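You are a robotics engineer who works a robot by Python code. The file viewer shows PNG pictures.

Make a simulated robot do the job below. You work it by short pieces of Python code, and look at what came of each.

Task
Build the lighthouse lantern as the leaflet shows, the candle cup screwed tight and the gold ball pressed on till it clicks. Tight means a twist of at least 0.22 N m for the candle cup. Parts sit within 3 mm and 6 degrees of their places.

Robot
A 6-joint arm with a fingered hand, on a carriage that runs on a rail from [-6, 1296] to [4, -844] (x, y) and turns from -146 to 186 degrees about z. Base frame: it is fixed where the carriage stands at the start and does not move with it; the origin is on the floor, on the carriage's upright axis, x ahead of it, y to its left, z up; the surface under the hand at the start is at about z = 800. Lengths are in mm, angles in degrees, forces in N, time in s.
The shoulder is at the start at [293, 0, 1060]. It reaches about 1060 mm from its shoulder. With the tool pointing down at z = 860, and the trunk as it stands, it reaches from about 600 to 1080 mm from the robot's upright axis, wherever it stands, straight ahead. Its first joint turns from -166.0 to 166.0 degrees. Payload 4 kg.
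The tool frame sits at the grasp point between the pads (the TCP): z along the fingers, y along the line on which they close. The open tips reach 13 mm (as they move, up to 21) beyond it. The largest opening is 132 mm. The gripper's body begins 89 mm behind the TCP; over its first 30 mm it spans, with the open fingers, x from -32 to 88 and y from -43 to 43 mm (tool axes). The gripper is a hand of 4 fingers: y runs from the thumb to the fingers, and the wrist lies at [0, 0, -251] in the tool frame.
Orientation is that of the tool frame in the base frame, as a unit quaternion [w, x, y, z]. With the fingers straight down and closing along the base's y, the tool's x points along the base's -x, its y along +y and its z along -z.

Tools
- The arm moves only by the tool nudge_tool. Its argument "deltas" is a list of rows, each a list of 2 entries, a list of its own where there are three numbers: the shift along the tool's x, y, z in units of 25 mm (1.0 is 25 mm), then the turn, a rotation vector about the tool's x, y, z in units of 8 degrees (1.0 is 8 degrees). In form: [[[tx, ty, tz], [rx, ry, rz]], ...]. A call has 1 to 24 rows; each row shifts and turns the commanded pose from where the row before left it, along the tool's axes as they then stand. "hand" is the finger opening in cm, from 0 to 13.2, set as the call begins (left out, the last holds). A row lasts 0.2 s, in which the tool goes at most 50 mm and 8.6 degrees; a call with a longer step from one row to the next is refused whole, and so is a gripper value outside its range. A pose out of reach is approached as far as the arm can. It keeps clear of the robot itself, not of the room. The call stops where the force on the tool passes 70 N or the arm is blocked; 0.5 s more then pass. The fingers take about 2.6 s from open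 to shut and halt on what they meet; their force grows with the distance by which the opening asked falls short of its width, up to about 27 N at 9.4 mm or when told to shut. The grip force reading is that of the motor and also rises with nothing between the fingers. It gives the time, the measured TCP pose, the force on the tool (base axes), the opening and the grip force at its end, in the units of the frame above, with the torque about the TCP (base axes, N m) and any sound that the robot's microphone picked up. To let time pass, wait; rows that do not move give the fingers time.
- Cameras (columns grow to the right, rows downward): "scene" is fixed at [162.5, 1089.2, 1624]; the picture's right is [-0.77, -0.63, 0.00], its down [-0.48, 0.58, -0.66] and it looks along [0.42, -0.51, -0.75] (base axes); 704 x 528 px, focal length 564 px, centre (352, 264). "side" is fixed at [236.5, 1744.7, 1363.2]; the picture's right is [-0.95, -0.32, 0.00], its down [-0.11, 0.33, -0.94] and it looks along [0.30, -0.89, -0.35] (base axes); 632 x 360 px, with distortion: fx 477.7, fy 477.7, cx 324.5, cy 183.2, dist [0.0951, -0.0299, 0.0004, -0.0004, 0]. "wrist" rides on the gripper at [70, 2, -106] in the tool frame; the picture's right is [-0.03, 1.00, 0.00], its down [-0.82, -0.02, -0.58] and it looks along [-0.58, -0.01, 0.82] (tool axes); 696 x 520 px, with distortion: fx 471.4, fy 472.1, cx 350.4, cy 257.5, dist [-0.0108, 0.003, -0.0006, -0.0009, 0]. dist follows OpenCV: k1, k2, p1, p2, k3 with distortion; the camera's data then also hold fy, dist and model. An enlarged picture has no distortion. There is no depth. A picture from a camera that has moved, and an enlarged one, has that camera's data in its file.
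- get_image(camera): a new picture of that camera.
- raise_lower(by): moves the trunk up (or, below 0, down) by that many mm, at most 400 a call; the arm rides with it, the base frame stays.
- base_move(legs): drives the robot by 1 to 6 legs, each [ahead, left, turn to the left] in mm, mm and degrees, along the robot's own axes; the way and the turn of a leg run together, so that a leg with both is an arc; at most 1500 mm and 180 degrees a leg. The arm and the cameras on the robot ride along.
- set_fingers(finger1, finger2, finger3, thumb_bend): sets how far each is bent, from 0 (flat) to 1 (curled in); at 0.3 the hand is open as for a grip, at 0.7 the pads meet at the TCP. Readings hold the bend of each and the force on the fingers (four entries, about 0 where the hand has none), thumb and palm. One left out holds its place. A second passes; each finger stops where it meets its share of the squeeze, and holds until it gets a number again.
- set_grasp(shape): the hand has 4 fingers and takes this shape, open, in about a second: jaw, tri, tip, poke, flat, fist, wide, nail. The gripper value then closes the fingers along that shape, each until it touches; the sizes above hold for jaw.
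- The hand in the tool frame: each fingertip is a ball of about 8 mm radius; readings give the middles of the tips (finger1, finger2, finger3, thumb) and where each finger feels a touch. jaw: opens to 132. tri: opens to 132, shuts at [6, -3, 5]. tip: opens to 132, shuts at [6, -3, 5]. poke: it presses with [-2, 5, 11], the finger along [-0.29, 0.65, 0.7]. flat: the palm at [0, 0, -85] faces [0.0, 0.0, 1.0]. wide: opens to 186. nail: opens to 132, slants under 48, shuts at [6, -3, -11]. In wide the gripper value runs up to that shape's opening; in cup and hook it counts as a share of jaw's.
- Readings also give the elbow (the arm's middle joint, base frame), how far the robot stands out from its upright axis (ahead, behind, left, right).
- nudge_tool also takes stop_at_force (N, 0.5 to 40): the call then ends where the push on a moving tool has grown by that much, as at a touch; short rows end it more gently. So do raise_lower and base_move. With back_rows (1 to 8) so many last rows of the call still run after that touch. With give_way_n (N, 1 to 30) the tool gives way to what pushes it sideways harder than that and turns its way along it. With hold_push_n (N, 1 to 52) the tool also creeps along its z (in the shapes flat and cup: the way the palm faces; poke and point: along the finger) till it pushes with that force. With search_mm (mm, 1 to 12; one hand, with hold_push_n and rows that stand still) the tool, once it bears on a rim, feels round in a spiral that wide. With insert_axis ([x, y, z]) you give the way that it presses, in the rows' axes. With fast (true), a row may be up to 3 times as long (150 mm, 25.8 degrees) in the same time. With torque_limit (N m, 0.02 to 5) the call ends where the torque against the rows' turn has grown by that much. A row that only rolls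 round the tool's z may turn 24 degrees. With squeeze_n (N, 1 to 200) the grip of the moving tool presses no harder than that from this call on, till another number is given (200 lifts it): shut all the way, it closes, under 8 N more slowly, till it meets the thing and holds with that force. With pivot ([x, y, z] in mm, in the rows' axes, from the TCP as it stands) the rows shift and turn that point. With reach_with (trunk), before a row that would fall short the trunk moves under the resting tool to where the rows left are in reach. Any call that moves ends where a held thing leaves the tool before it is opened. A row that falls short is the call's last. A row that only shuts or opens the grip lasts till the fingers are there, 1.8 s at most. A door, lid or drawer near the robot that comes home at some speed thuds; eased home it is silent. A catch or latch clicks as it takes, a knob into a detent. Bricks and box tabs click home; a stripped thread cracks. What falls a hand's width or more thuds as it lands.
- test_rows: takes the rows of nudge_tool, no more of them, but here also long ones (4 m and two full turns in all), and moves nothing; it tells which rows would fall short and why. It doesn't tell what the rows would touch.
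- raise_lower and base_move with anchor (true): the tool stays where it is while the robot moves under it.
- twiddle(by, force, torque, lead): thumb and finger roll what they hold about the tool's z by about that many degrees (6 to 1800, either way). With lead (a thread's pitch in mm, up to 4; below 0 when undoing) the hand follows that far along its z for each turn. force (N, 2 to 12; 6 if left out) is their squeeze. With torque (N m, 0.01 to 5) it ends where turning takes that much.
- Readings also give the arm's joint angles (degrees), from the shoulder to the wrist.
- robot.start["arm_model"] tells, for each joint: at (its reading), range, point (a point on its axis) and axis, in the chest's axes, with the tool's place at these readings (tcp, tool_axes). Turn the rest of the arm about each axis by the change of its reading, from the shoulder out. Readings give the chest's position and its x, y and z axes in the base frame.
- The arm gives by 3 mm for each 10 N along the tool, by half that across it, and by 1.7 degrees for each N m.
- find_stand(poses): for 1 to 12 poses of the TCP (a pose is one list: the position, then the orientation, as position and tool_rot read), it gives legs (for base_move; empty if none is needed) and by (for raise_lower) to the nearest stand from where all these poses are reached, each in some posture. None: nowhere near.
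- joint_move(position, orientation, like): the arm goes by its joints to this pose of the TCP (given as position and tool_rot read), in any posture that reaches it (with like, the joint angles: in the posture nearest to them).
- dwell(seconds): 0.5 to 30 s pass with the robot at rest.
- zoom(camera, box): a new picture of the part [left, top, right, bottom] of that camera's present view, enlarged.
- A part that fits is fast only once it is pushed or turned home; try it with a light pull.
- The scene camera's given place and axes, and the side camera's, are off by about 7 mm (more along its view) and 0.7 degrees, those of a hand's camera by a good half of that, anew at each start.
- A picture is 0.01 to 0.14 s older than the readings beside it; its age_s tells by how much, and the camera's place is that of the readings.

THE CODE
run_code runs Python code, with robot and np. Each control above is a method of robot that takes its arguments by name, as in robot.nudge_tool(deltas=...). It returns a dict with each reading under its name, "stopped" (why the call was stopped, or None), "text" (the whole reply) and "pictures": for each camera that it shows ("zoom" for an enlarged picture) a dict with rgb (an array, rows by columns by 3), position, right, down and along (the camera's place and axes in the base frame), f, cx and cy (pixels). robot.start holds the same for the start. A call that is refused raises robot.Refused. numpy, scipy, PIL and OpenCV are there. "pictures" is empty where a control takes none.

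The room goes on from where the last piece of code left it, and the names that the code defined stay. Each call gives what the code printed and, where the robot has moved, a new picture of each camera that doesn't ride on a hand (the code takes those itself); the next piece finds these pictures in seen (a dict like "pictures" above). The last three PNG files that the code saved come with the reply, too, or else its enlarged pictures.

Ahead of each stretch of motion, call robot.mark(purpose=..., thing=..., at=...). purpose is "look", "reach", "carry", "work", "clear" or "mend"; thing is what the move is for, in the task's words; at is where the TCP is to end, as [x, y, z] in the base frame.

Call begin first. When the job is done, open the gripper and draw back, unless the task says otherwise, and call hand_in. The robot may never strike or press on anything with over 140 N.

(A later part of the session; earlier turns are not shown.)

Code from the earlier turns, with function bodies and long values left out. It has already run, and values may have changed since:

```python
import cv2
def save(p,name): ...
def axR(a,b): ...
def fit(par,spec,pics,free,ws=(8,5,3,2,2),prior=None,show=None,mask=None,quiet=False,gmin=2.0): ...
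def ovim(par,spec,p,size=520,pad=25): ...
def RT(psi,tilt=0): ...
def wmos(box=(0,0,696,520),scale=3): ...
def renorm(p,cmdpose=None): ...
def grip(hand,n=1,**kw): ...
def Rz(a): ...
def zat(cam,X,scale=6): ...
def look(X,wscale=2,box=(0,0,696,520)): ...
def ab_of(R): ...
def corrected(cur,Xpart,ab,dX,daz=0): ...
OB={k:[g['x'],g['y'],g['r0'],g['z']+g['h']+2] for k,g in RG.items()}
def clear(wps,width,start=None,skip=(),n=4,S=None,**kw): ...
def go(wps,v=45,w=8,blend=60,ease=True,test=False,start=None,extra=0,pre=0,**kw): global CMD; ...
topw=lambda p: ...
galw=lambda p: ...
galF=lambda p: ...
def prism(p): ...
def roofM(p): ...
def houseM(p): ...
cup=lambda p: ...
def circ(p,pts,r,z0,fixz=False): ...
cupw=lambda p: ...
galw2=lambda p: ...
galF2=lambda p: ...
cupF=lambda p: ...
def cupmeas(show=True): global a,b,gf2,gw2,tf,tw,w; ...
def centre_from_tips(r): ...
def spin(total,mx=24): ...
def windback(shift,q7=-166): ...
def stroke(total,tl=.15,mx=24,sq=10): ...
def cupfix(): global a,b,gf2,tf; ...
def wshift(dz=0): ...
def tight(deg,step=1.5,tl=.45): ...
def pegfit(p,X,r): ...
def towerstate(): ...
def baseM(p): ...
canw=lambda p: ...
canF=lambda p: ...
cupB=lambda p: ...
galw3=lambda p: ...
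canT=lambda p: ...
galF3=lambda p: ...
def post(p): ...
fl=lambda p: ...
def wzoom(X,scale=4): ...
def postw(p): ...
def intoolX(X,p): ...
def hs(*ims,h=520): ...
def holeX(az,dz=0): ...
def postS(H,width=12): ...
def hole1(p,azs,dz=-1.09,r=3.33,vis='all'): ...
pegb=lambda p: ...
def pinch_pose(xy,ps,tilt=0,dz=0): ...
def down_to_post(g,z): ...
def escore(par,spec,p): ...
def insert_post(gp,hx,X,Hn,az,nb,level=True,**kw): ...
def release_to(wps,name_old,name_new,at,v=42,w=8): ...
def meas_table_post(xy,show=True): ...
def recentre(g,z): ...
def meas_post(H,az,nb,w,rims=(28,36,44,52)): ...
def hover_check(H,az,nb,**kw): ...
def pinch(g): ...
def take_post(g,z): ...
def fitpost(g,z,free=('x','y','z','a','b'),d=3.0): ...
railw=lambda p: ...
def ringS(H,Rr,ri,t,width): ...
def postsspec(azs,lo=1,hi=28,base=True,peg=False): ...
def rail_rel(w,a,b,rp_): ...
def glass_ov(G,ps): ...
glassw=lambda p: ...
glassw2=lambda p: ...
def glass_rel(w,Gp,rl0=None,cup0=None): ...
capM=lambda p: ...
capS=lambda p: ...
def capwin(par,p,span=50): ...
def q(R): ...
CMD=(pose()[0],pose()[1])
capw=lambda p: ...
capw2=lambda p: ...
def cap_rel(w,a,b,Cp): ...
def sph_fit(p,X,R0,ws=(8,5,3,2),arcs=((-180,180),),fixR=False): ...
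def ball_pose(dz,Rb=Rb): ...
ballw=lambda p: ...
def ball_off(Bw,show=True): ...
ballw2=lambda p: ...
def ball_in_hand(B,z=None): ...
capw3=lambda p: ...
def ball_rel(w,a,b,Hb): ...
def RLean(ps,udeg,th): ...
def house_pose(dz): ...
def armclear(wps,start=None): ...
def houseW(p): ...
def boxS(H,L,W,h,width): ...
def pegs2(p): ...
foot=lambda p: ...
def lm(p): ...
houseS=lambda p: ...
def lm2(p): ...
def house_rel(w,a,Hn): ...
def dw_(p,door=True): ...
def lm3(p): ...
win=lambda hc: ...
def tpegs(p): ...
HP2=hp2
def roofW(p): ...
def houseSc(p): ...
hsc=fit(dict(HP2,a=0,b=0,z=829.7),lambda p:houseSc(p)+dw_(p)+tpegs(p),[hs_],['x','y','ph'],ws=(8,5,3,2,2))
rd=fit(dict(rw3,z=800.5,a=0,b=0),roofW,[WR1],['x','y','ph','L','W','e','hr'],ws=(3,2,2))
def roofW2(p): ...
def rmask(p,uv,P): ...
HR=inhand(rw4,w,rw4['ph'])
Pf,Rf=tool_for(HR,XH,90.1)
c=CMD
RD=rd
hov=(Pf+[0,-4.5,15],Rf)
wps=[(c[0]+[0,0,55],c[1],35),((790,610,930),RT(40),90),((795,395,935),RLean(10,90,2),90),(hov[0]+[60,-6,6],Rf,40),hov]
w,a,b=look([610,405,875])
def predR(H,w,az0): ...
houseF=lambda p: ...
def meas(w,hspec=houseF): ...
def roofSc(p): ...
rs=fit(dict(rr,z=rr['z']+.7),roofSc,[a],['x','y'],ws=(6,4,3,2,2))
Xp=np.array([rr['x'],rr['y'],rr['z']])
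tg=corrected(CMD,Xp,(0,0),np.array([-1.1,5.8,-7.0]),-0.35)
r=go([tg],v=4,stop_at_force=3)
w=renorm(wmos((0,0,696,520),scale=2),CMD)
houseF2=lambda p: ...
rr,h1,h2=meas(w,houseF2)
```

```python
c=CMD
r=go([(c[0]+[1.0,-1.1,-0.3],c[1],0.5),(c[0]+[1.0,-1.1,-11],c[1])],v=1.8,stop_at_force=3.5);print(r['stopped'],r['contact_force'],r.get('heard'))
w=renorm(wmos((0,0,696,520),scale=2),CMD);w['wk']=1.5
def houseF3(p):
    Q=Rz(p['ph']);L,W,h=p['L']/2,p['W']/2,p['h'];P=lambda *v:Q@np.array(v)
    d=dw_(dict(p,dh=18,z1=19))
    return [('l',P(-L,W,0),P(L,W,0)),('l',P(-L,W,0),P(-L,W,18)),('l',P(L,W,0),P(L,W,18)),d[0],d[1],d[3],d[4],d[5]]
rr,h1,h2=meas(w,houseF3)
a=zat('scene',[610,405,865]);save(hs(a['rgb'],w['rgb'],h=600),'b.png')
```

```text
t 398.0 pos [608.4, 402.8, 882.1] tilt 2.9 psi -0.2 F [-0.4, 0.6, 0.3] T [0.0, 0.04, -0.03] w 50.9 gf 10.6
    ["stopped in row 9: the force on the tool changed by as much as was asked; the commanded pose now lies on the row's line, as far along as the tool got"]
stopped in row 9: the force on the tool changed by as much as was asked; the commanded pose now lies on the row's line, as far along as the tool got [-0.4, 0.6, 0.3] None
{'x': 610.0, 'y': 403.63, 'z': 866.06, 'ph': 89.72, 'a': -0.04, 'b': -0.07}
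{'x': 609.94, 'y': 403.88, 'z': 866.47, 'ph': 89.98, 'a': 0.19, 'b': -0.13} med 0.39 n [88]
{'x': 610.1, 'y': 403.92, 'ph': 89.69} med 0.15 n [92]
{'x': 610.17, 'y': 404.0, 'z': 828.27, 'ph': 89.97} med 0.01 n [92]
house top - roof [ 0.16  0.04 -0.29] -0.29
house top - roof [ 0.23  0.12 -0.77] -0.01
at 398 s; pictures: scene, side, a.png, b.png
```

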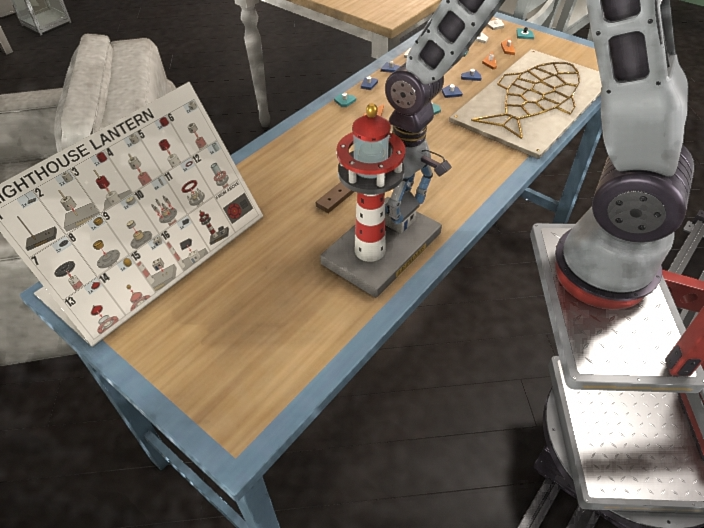

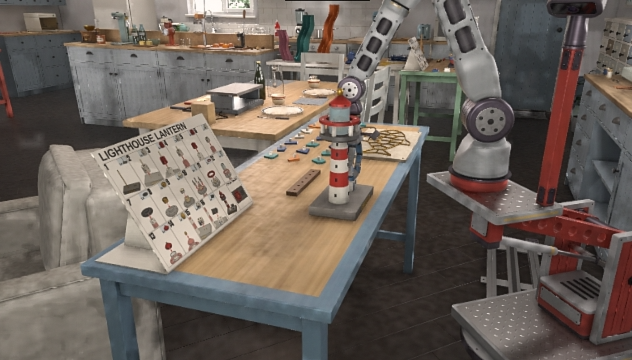

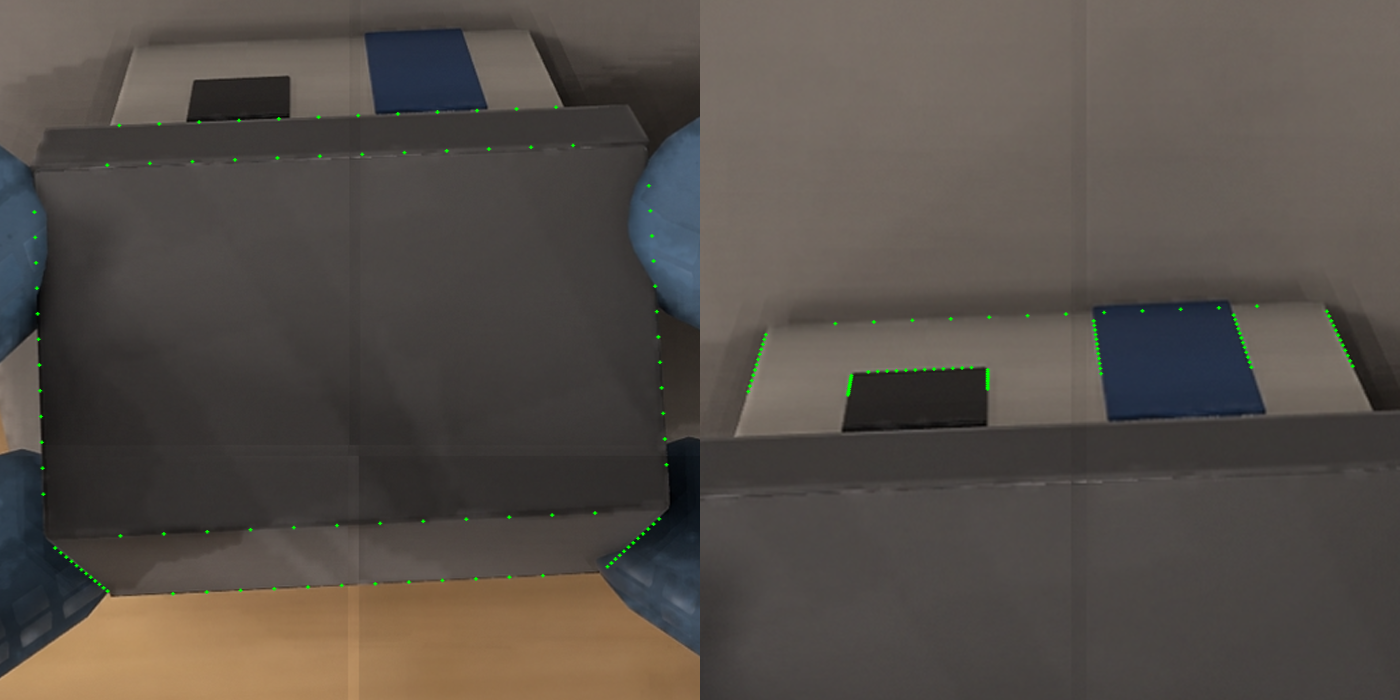

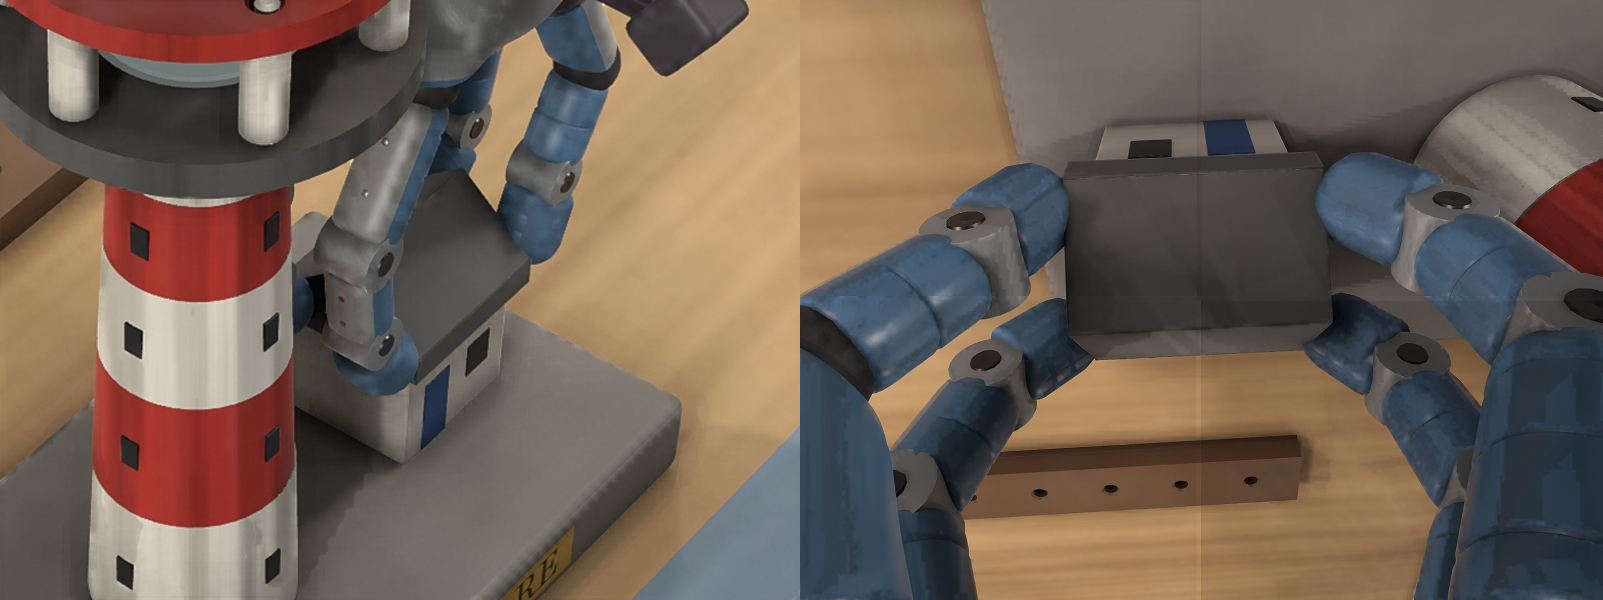

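```python
for i,yy in enumerate((388,405,422)):
    OB['rf%d'%i]=[610,yy,11,898];OB['rfa%d'%i]=[595,yy,11,886];OB['rfb%d'%i]=[625,yy,11,886]
c=CMD
wps=[(c[0]+[0,-3,42],c[1],16),((610,290,1000),RT(0))]
clear(wps,68,n=6,skip=('house0','house1','tp0','tp1'));armclear(wps);print(go(wps,test=True,v=30))
robot.mark(purpose='clear',thing='roof',at=[610,290,1000]);grip(6.8)
r=go(wps,v=28);print(r['stopped'],r['contact_force'],r.get('heard'))
a=zat('scene',[610,430,870],5);b=zat('side',[610,470,980],2.4);c_=zat('scene',[610,503,1070],5)
save(hs(a['rgb'],c_['rgb'],h=600),'a.png');save(cv2.resize(b['rgb'],None,fx=2,fy=2,interpolation=cv2.INTER_CUBIC),'b.png')
```

```text
clear rfb2 (2.1, [608.0, 402.0, 888.0], [-18.0, 42.0, 5.0])
  clear rfa2 (2.6, [608.0, 402.0, 888.0], [18.0, 42.0, 5.0])
  clear gal (6.0, [608.0, 402.0, 888.0], [0.0, 32.0, -115.0])
  clear rf2 (6.8, [608.0, 402.0, 900.0], [-18.0, 42.0, 5.0])
  clear rfb0 (6.9, [608.0, 402.0, 888.0], [-18.0, -42.0, 5.0])
  clear rfa0 (7.2, [608.0, 402.0, 888.0], [18.0, -42.0, 5.0])
  forearm (np.float64(58.3), [608.0, 402.0, 892.0])
8 rows: every row is in reach
t 399.4 pos [608.5, 402.7, 881.9] tilt 2.8 psi -0.2 F [-0.1, 0.3, -0.3] T [0.0, -0.02, 0.01] w 67.9 gf 0.1
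    ['mean force: [-0.29, -0.01, 0.43]']
    [0.0, 0.1, 0.0, 0.0, 0.0, 0.1] [[18.2, 41.8, 4.5], [-18.2, 41.9, 4.9], [-17.9, -41.9, 5.5], [17.9, -41.7, 4.5]]
t 401.4 pos [609.3, 292.5, 999.9] tilt 0.5 psi 0.0 F [0.4, -0.3, 1.0] T [-0.01, 0.01, 0.01] w 68.0 gf 0.0
   err [-0.7  2.5 -0.1] [ 0.46 -0.11 -0.  ] 8 rows
None [0.4, -0.3, 1.0] None
at 401 s; pictures: scene, side, a.png, b.png
```

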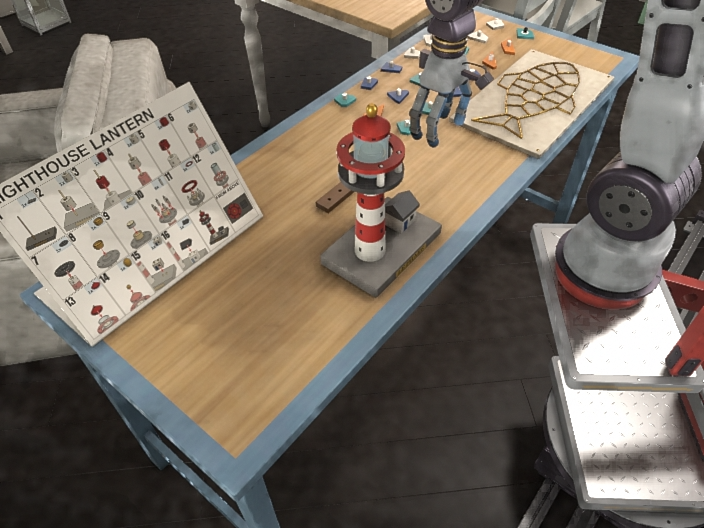

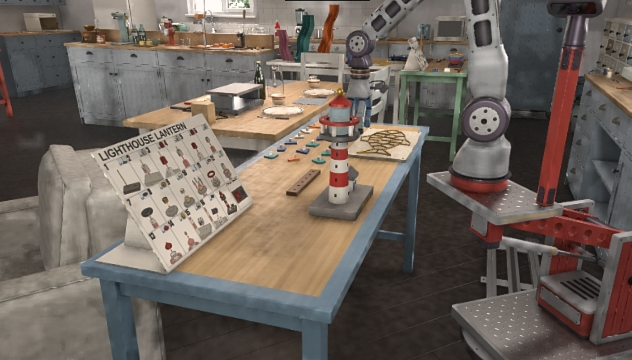

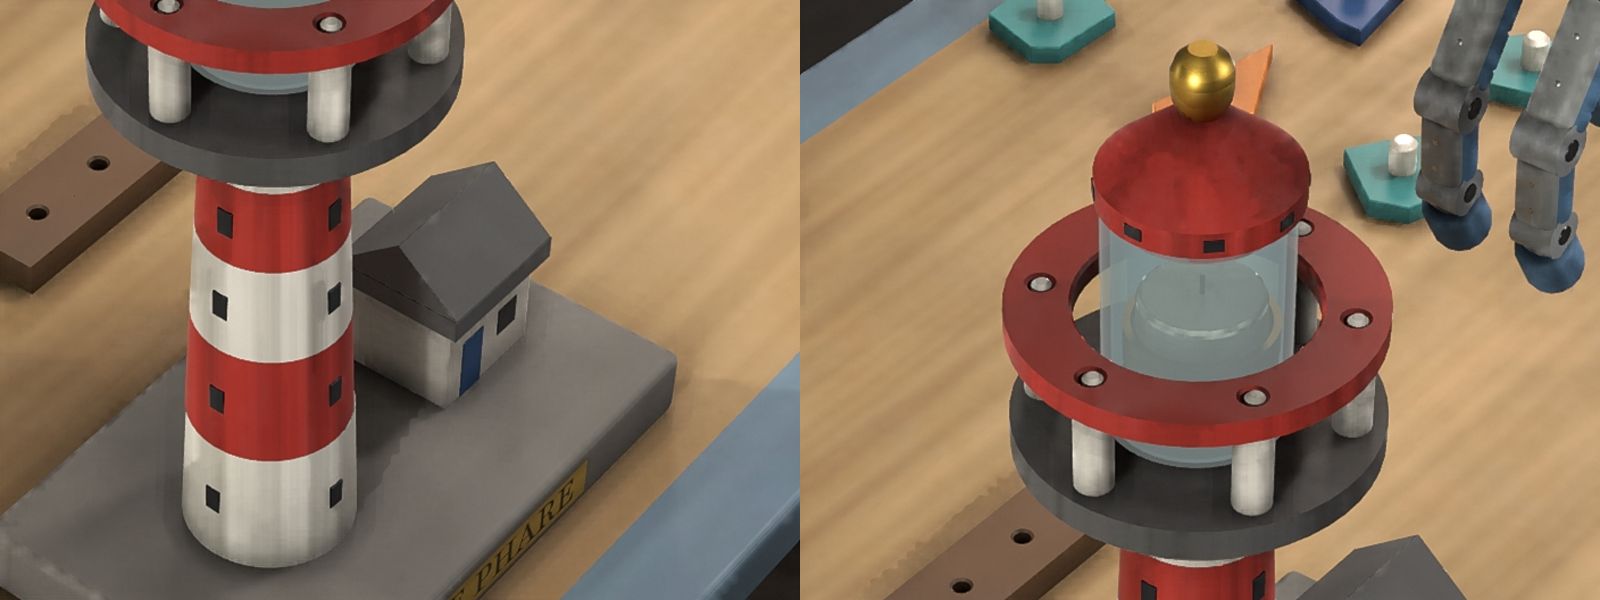

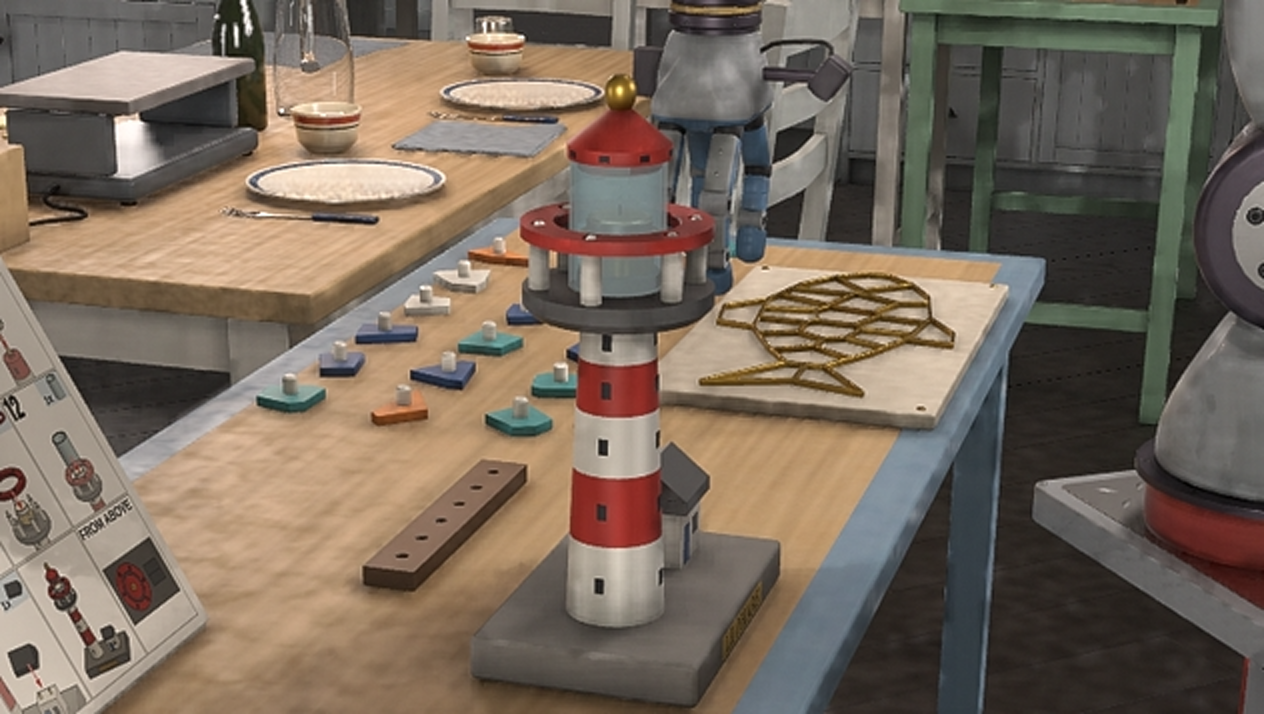

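```python
a=zat('scene',[610,405,865],6)
def roofSc2(p):
    P,L,W,e,h=prism(p)
    return [('l',P(-L,W,0),P(L,W,0)),('l',P(-L,W,e),P(L,W,e)),('l',P(-L,W,e),P(-L,0,h)),('l',P(-L,0,h),P(L,0,h)),('l',P(-L,W,0),P(-L,W,e)),('l',P(L,W,e),P(L,0,h)),('l',P(L,W,0),P(L,-W*.7,0)),('l',P(-L,0,h),P(-L,-W,e)),('l',P(-L,-W,e),P(L,-W,e))]
rs=fit(dict(RD,x=610,y=405,z=867.1,ph=90,a=0,b=0),roofSc2,[a],['x','y','ph'],ws=(6,4,3,2,2))
hspec=lambda p:[houseM(p)[0],houseM(p)[1]]+dw_(p)
hf=fit(hsc,hspec,[a],['x','y','ph'],ws=(5,3,2,2))
save(hs(ovim(rs,roofSc2,a,700,pad=60),ovim(hf,hspec,a,700,pad=60),h=700),'a.png')
now=robot.get_image(camera='scene')['pictures']['scene']['rgb'];st=robot.start['pictures']['scene']['rgb']
save(hs(st,now,h=700),'b.png')
d=np.abs(now.astype(int)-st.astype(int)).max(2);save(cv2.resize(np.clip(d*3,0,255).astype(np.uint8),None,fx=1.6,fy=1.6),'c.png')
```

```text
{'x': 610.11, 'y': 404.97, 'ph': 89.43} med 0.25 n [102]
{'x': 609.98, 'y': 405.35, 'ph': 90.27} med 0.25 n [107]
at 401 s; pictures: a.png, b.png, c.png
```

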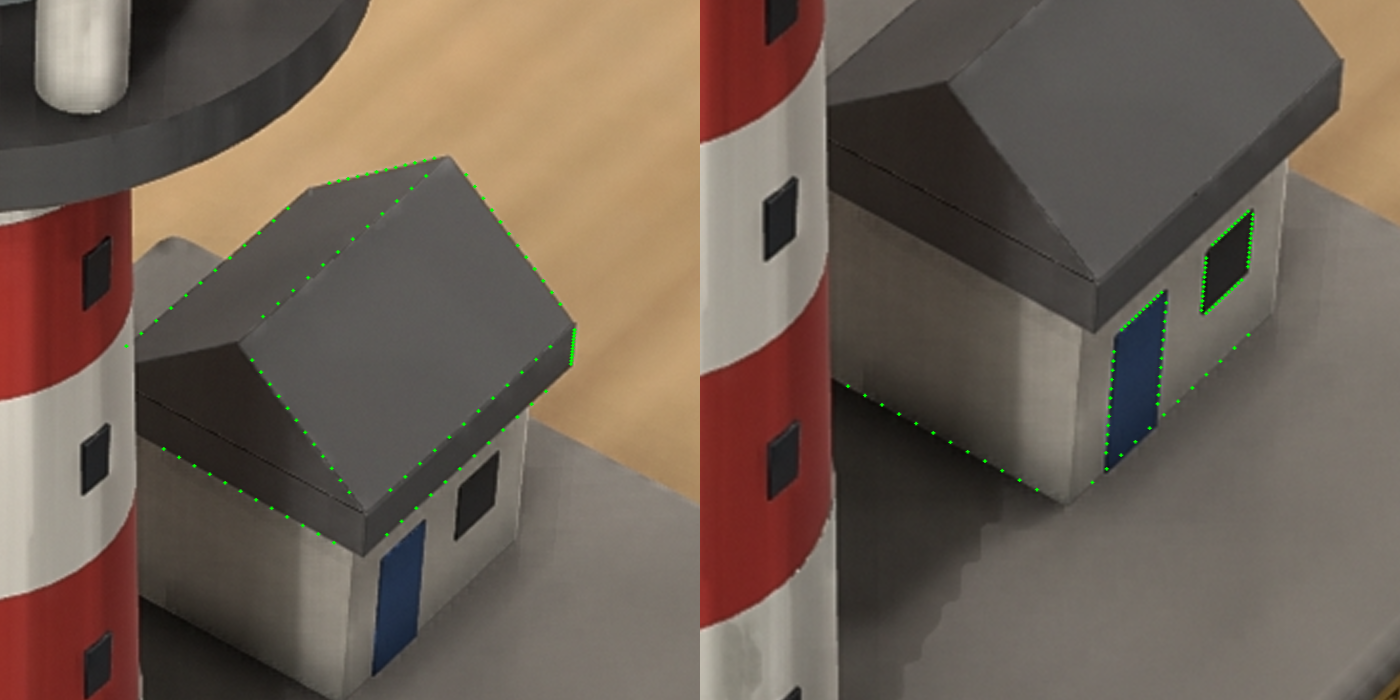

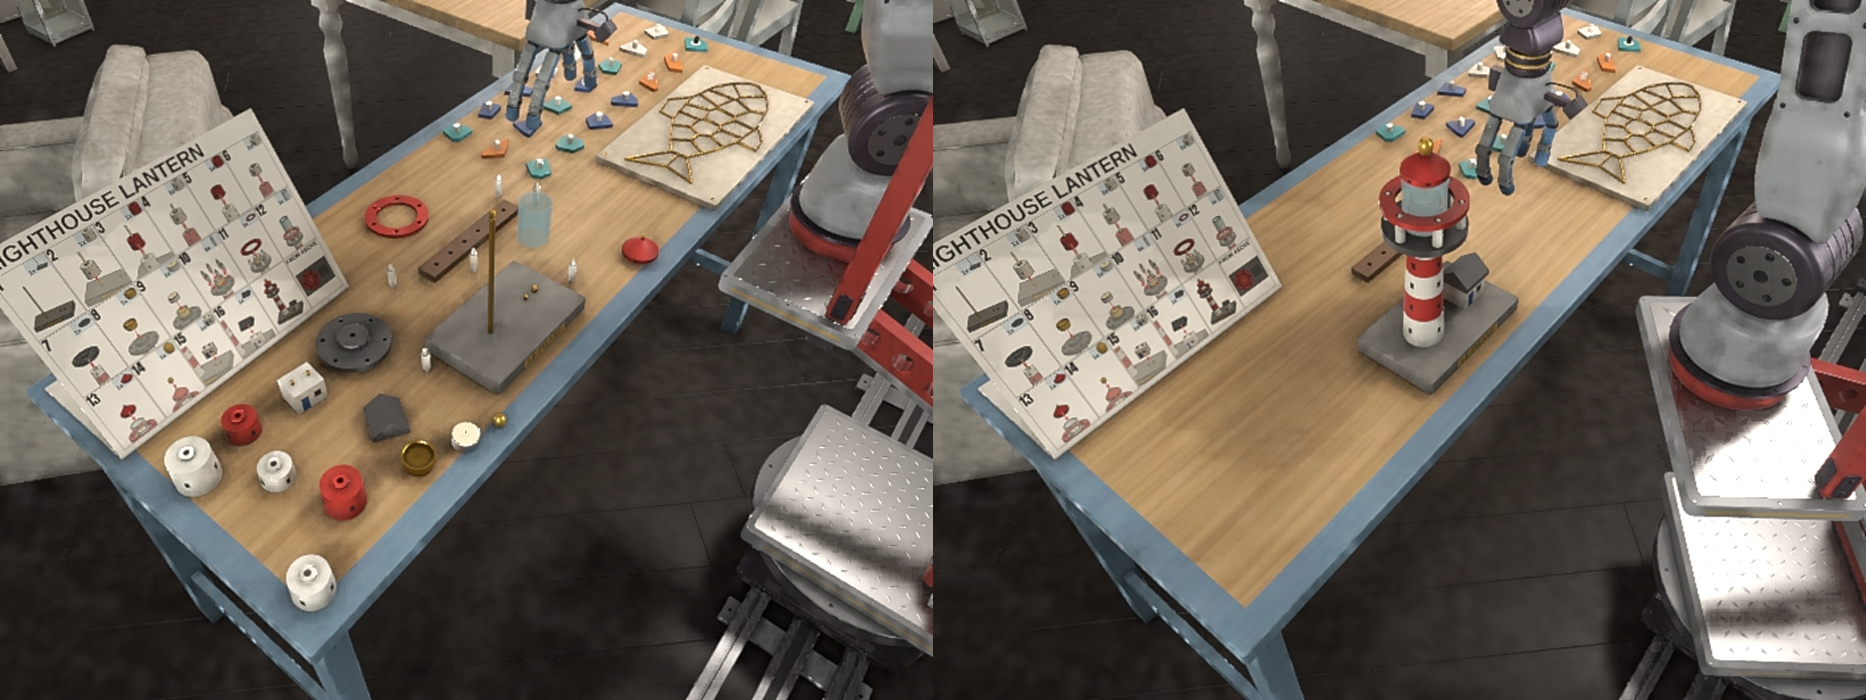

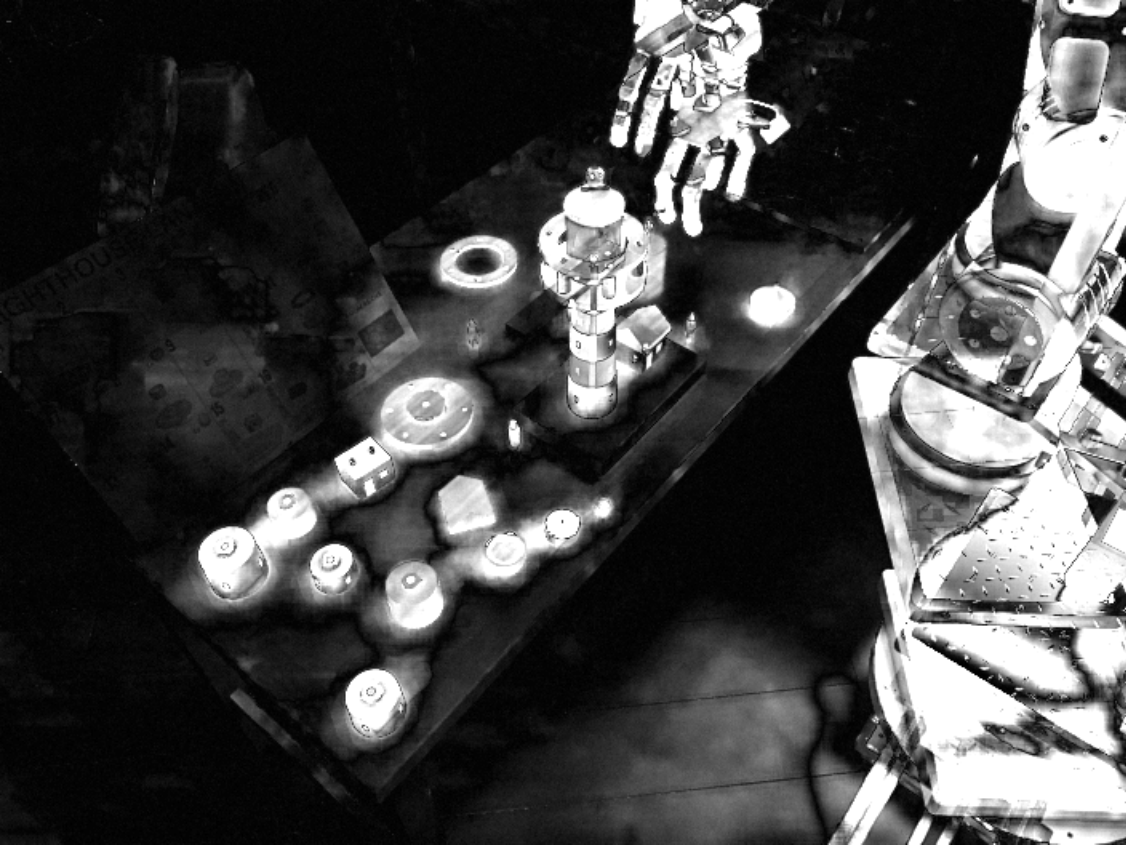

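Request:
hand_in()

```text
Handed in.
```

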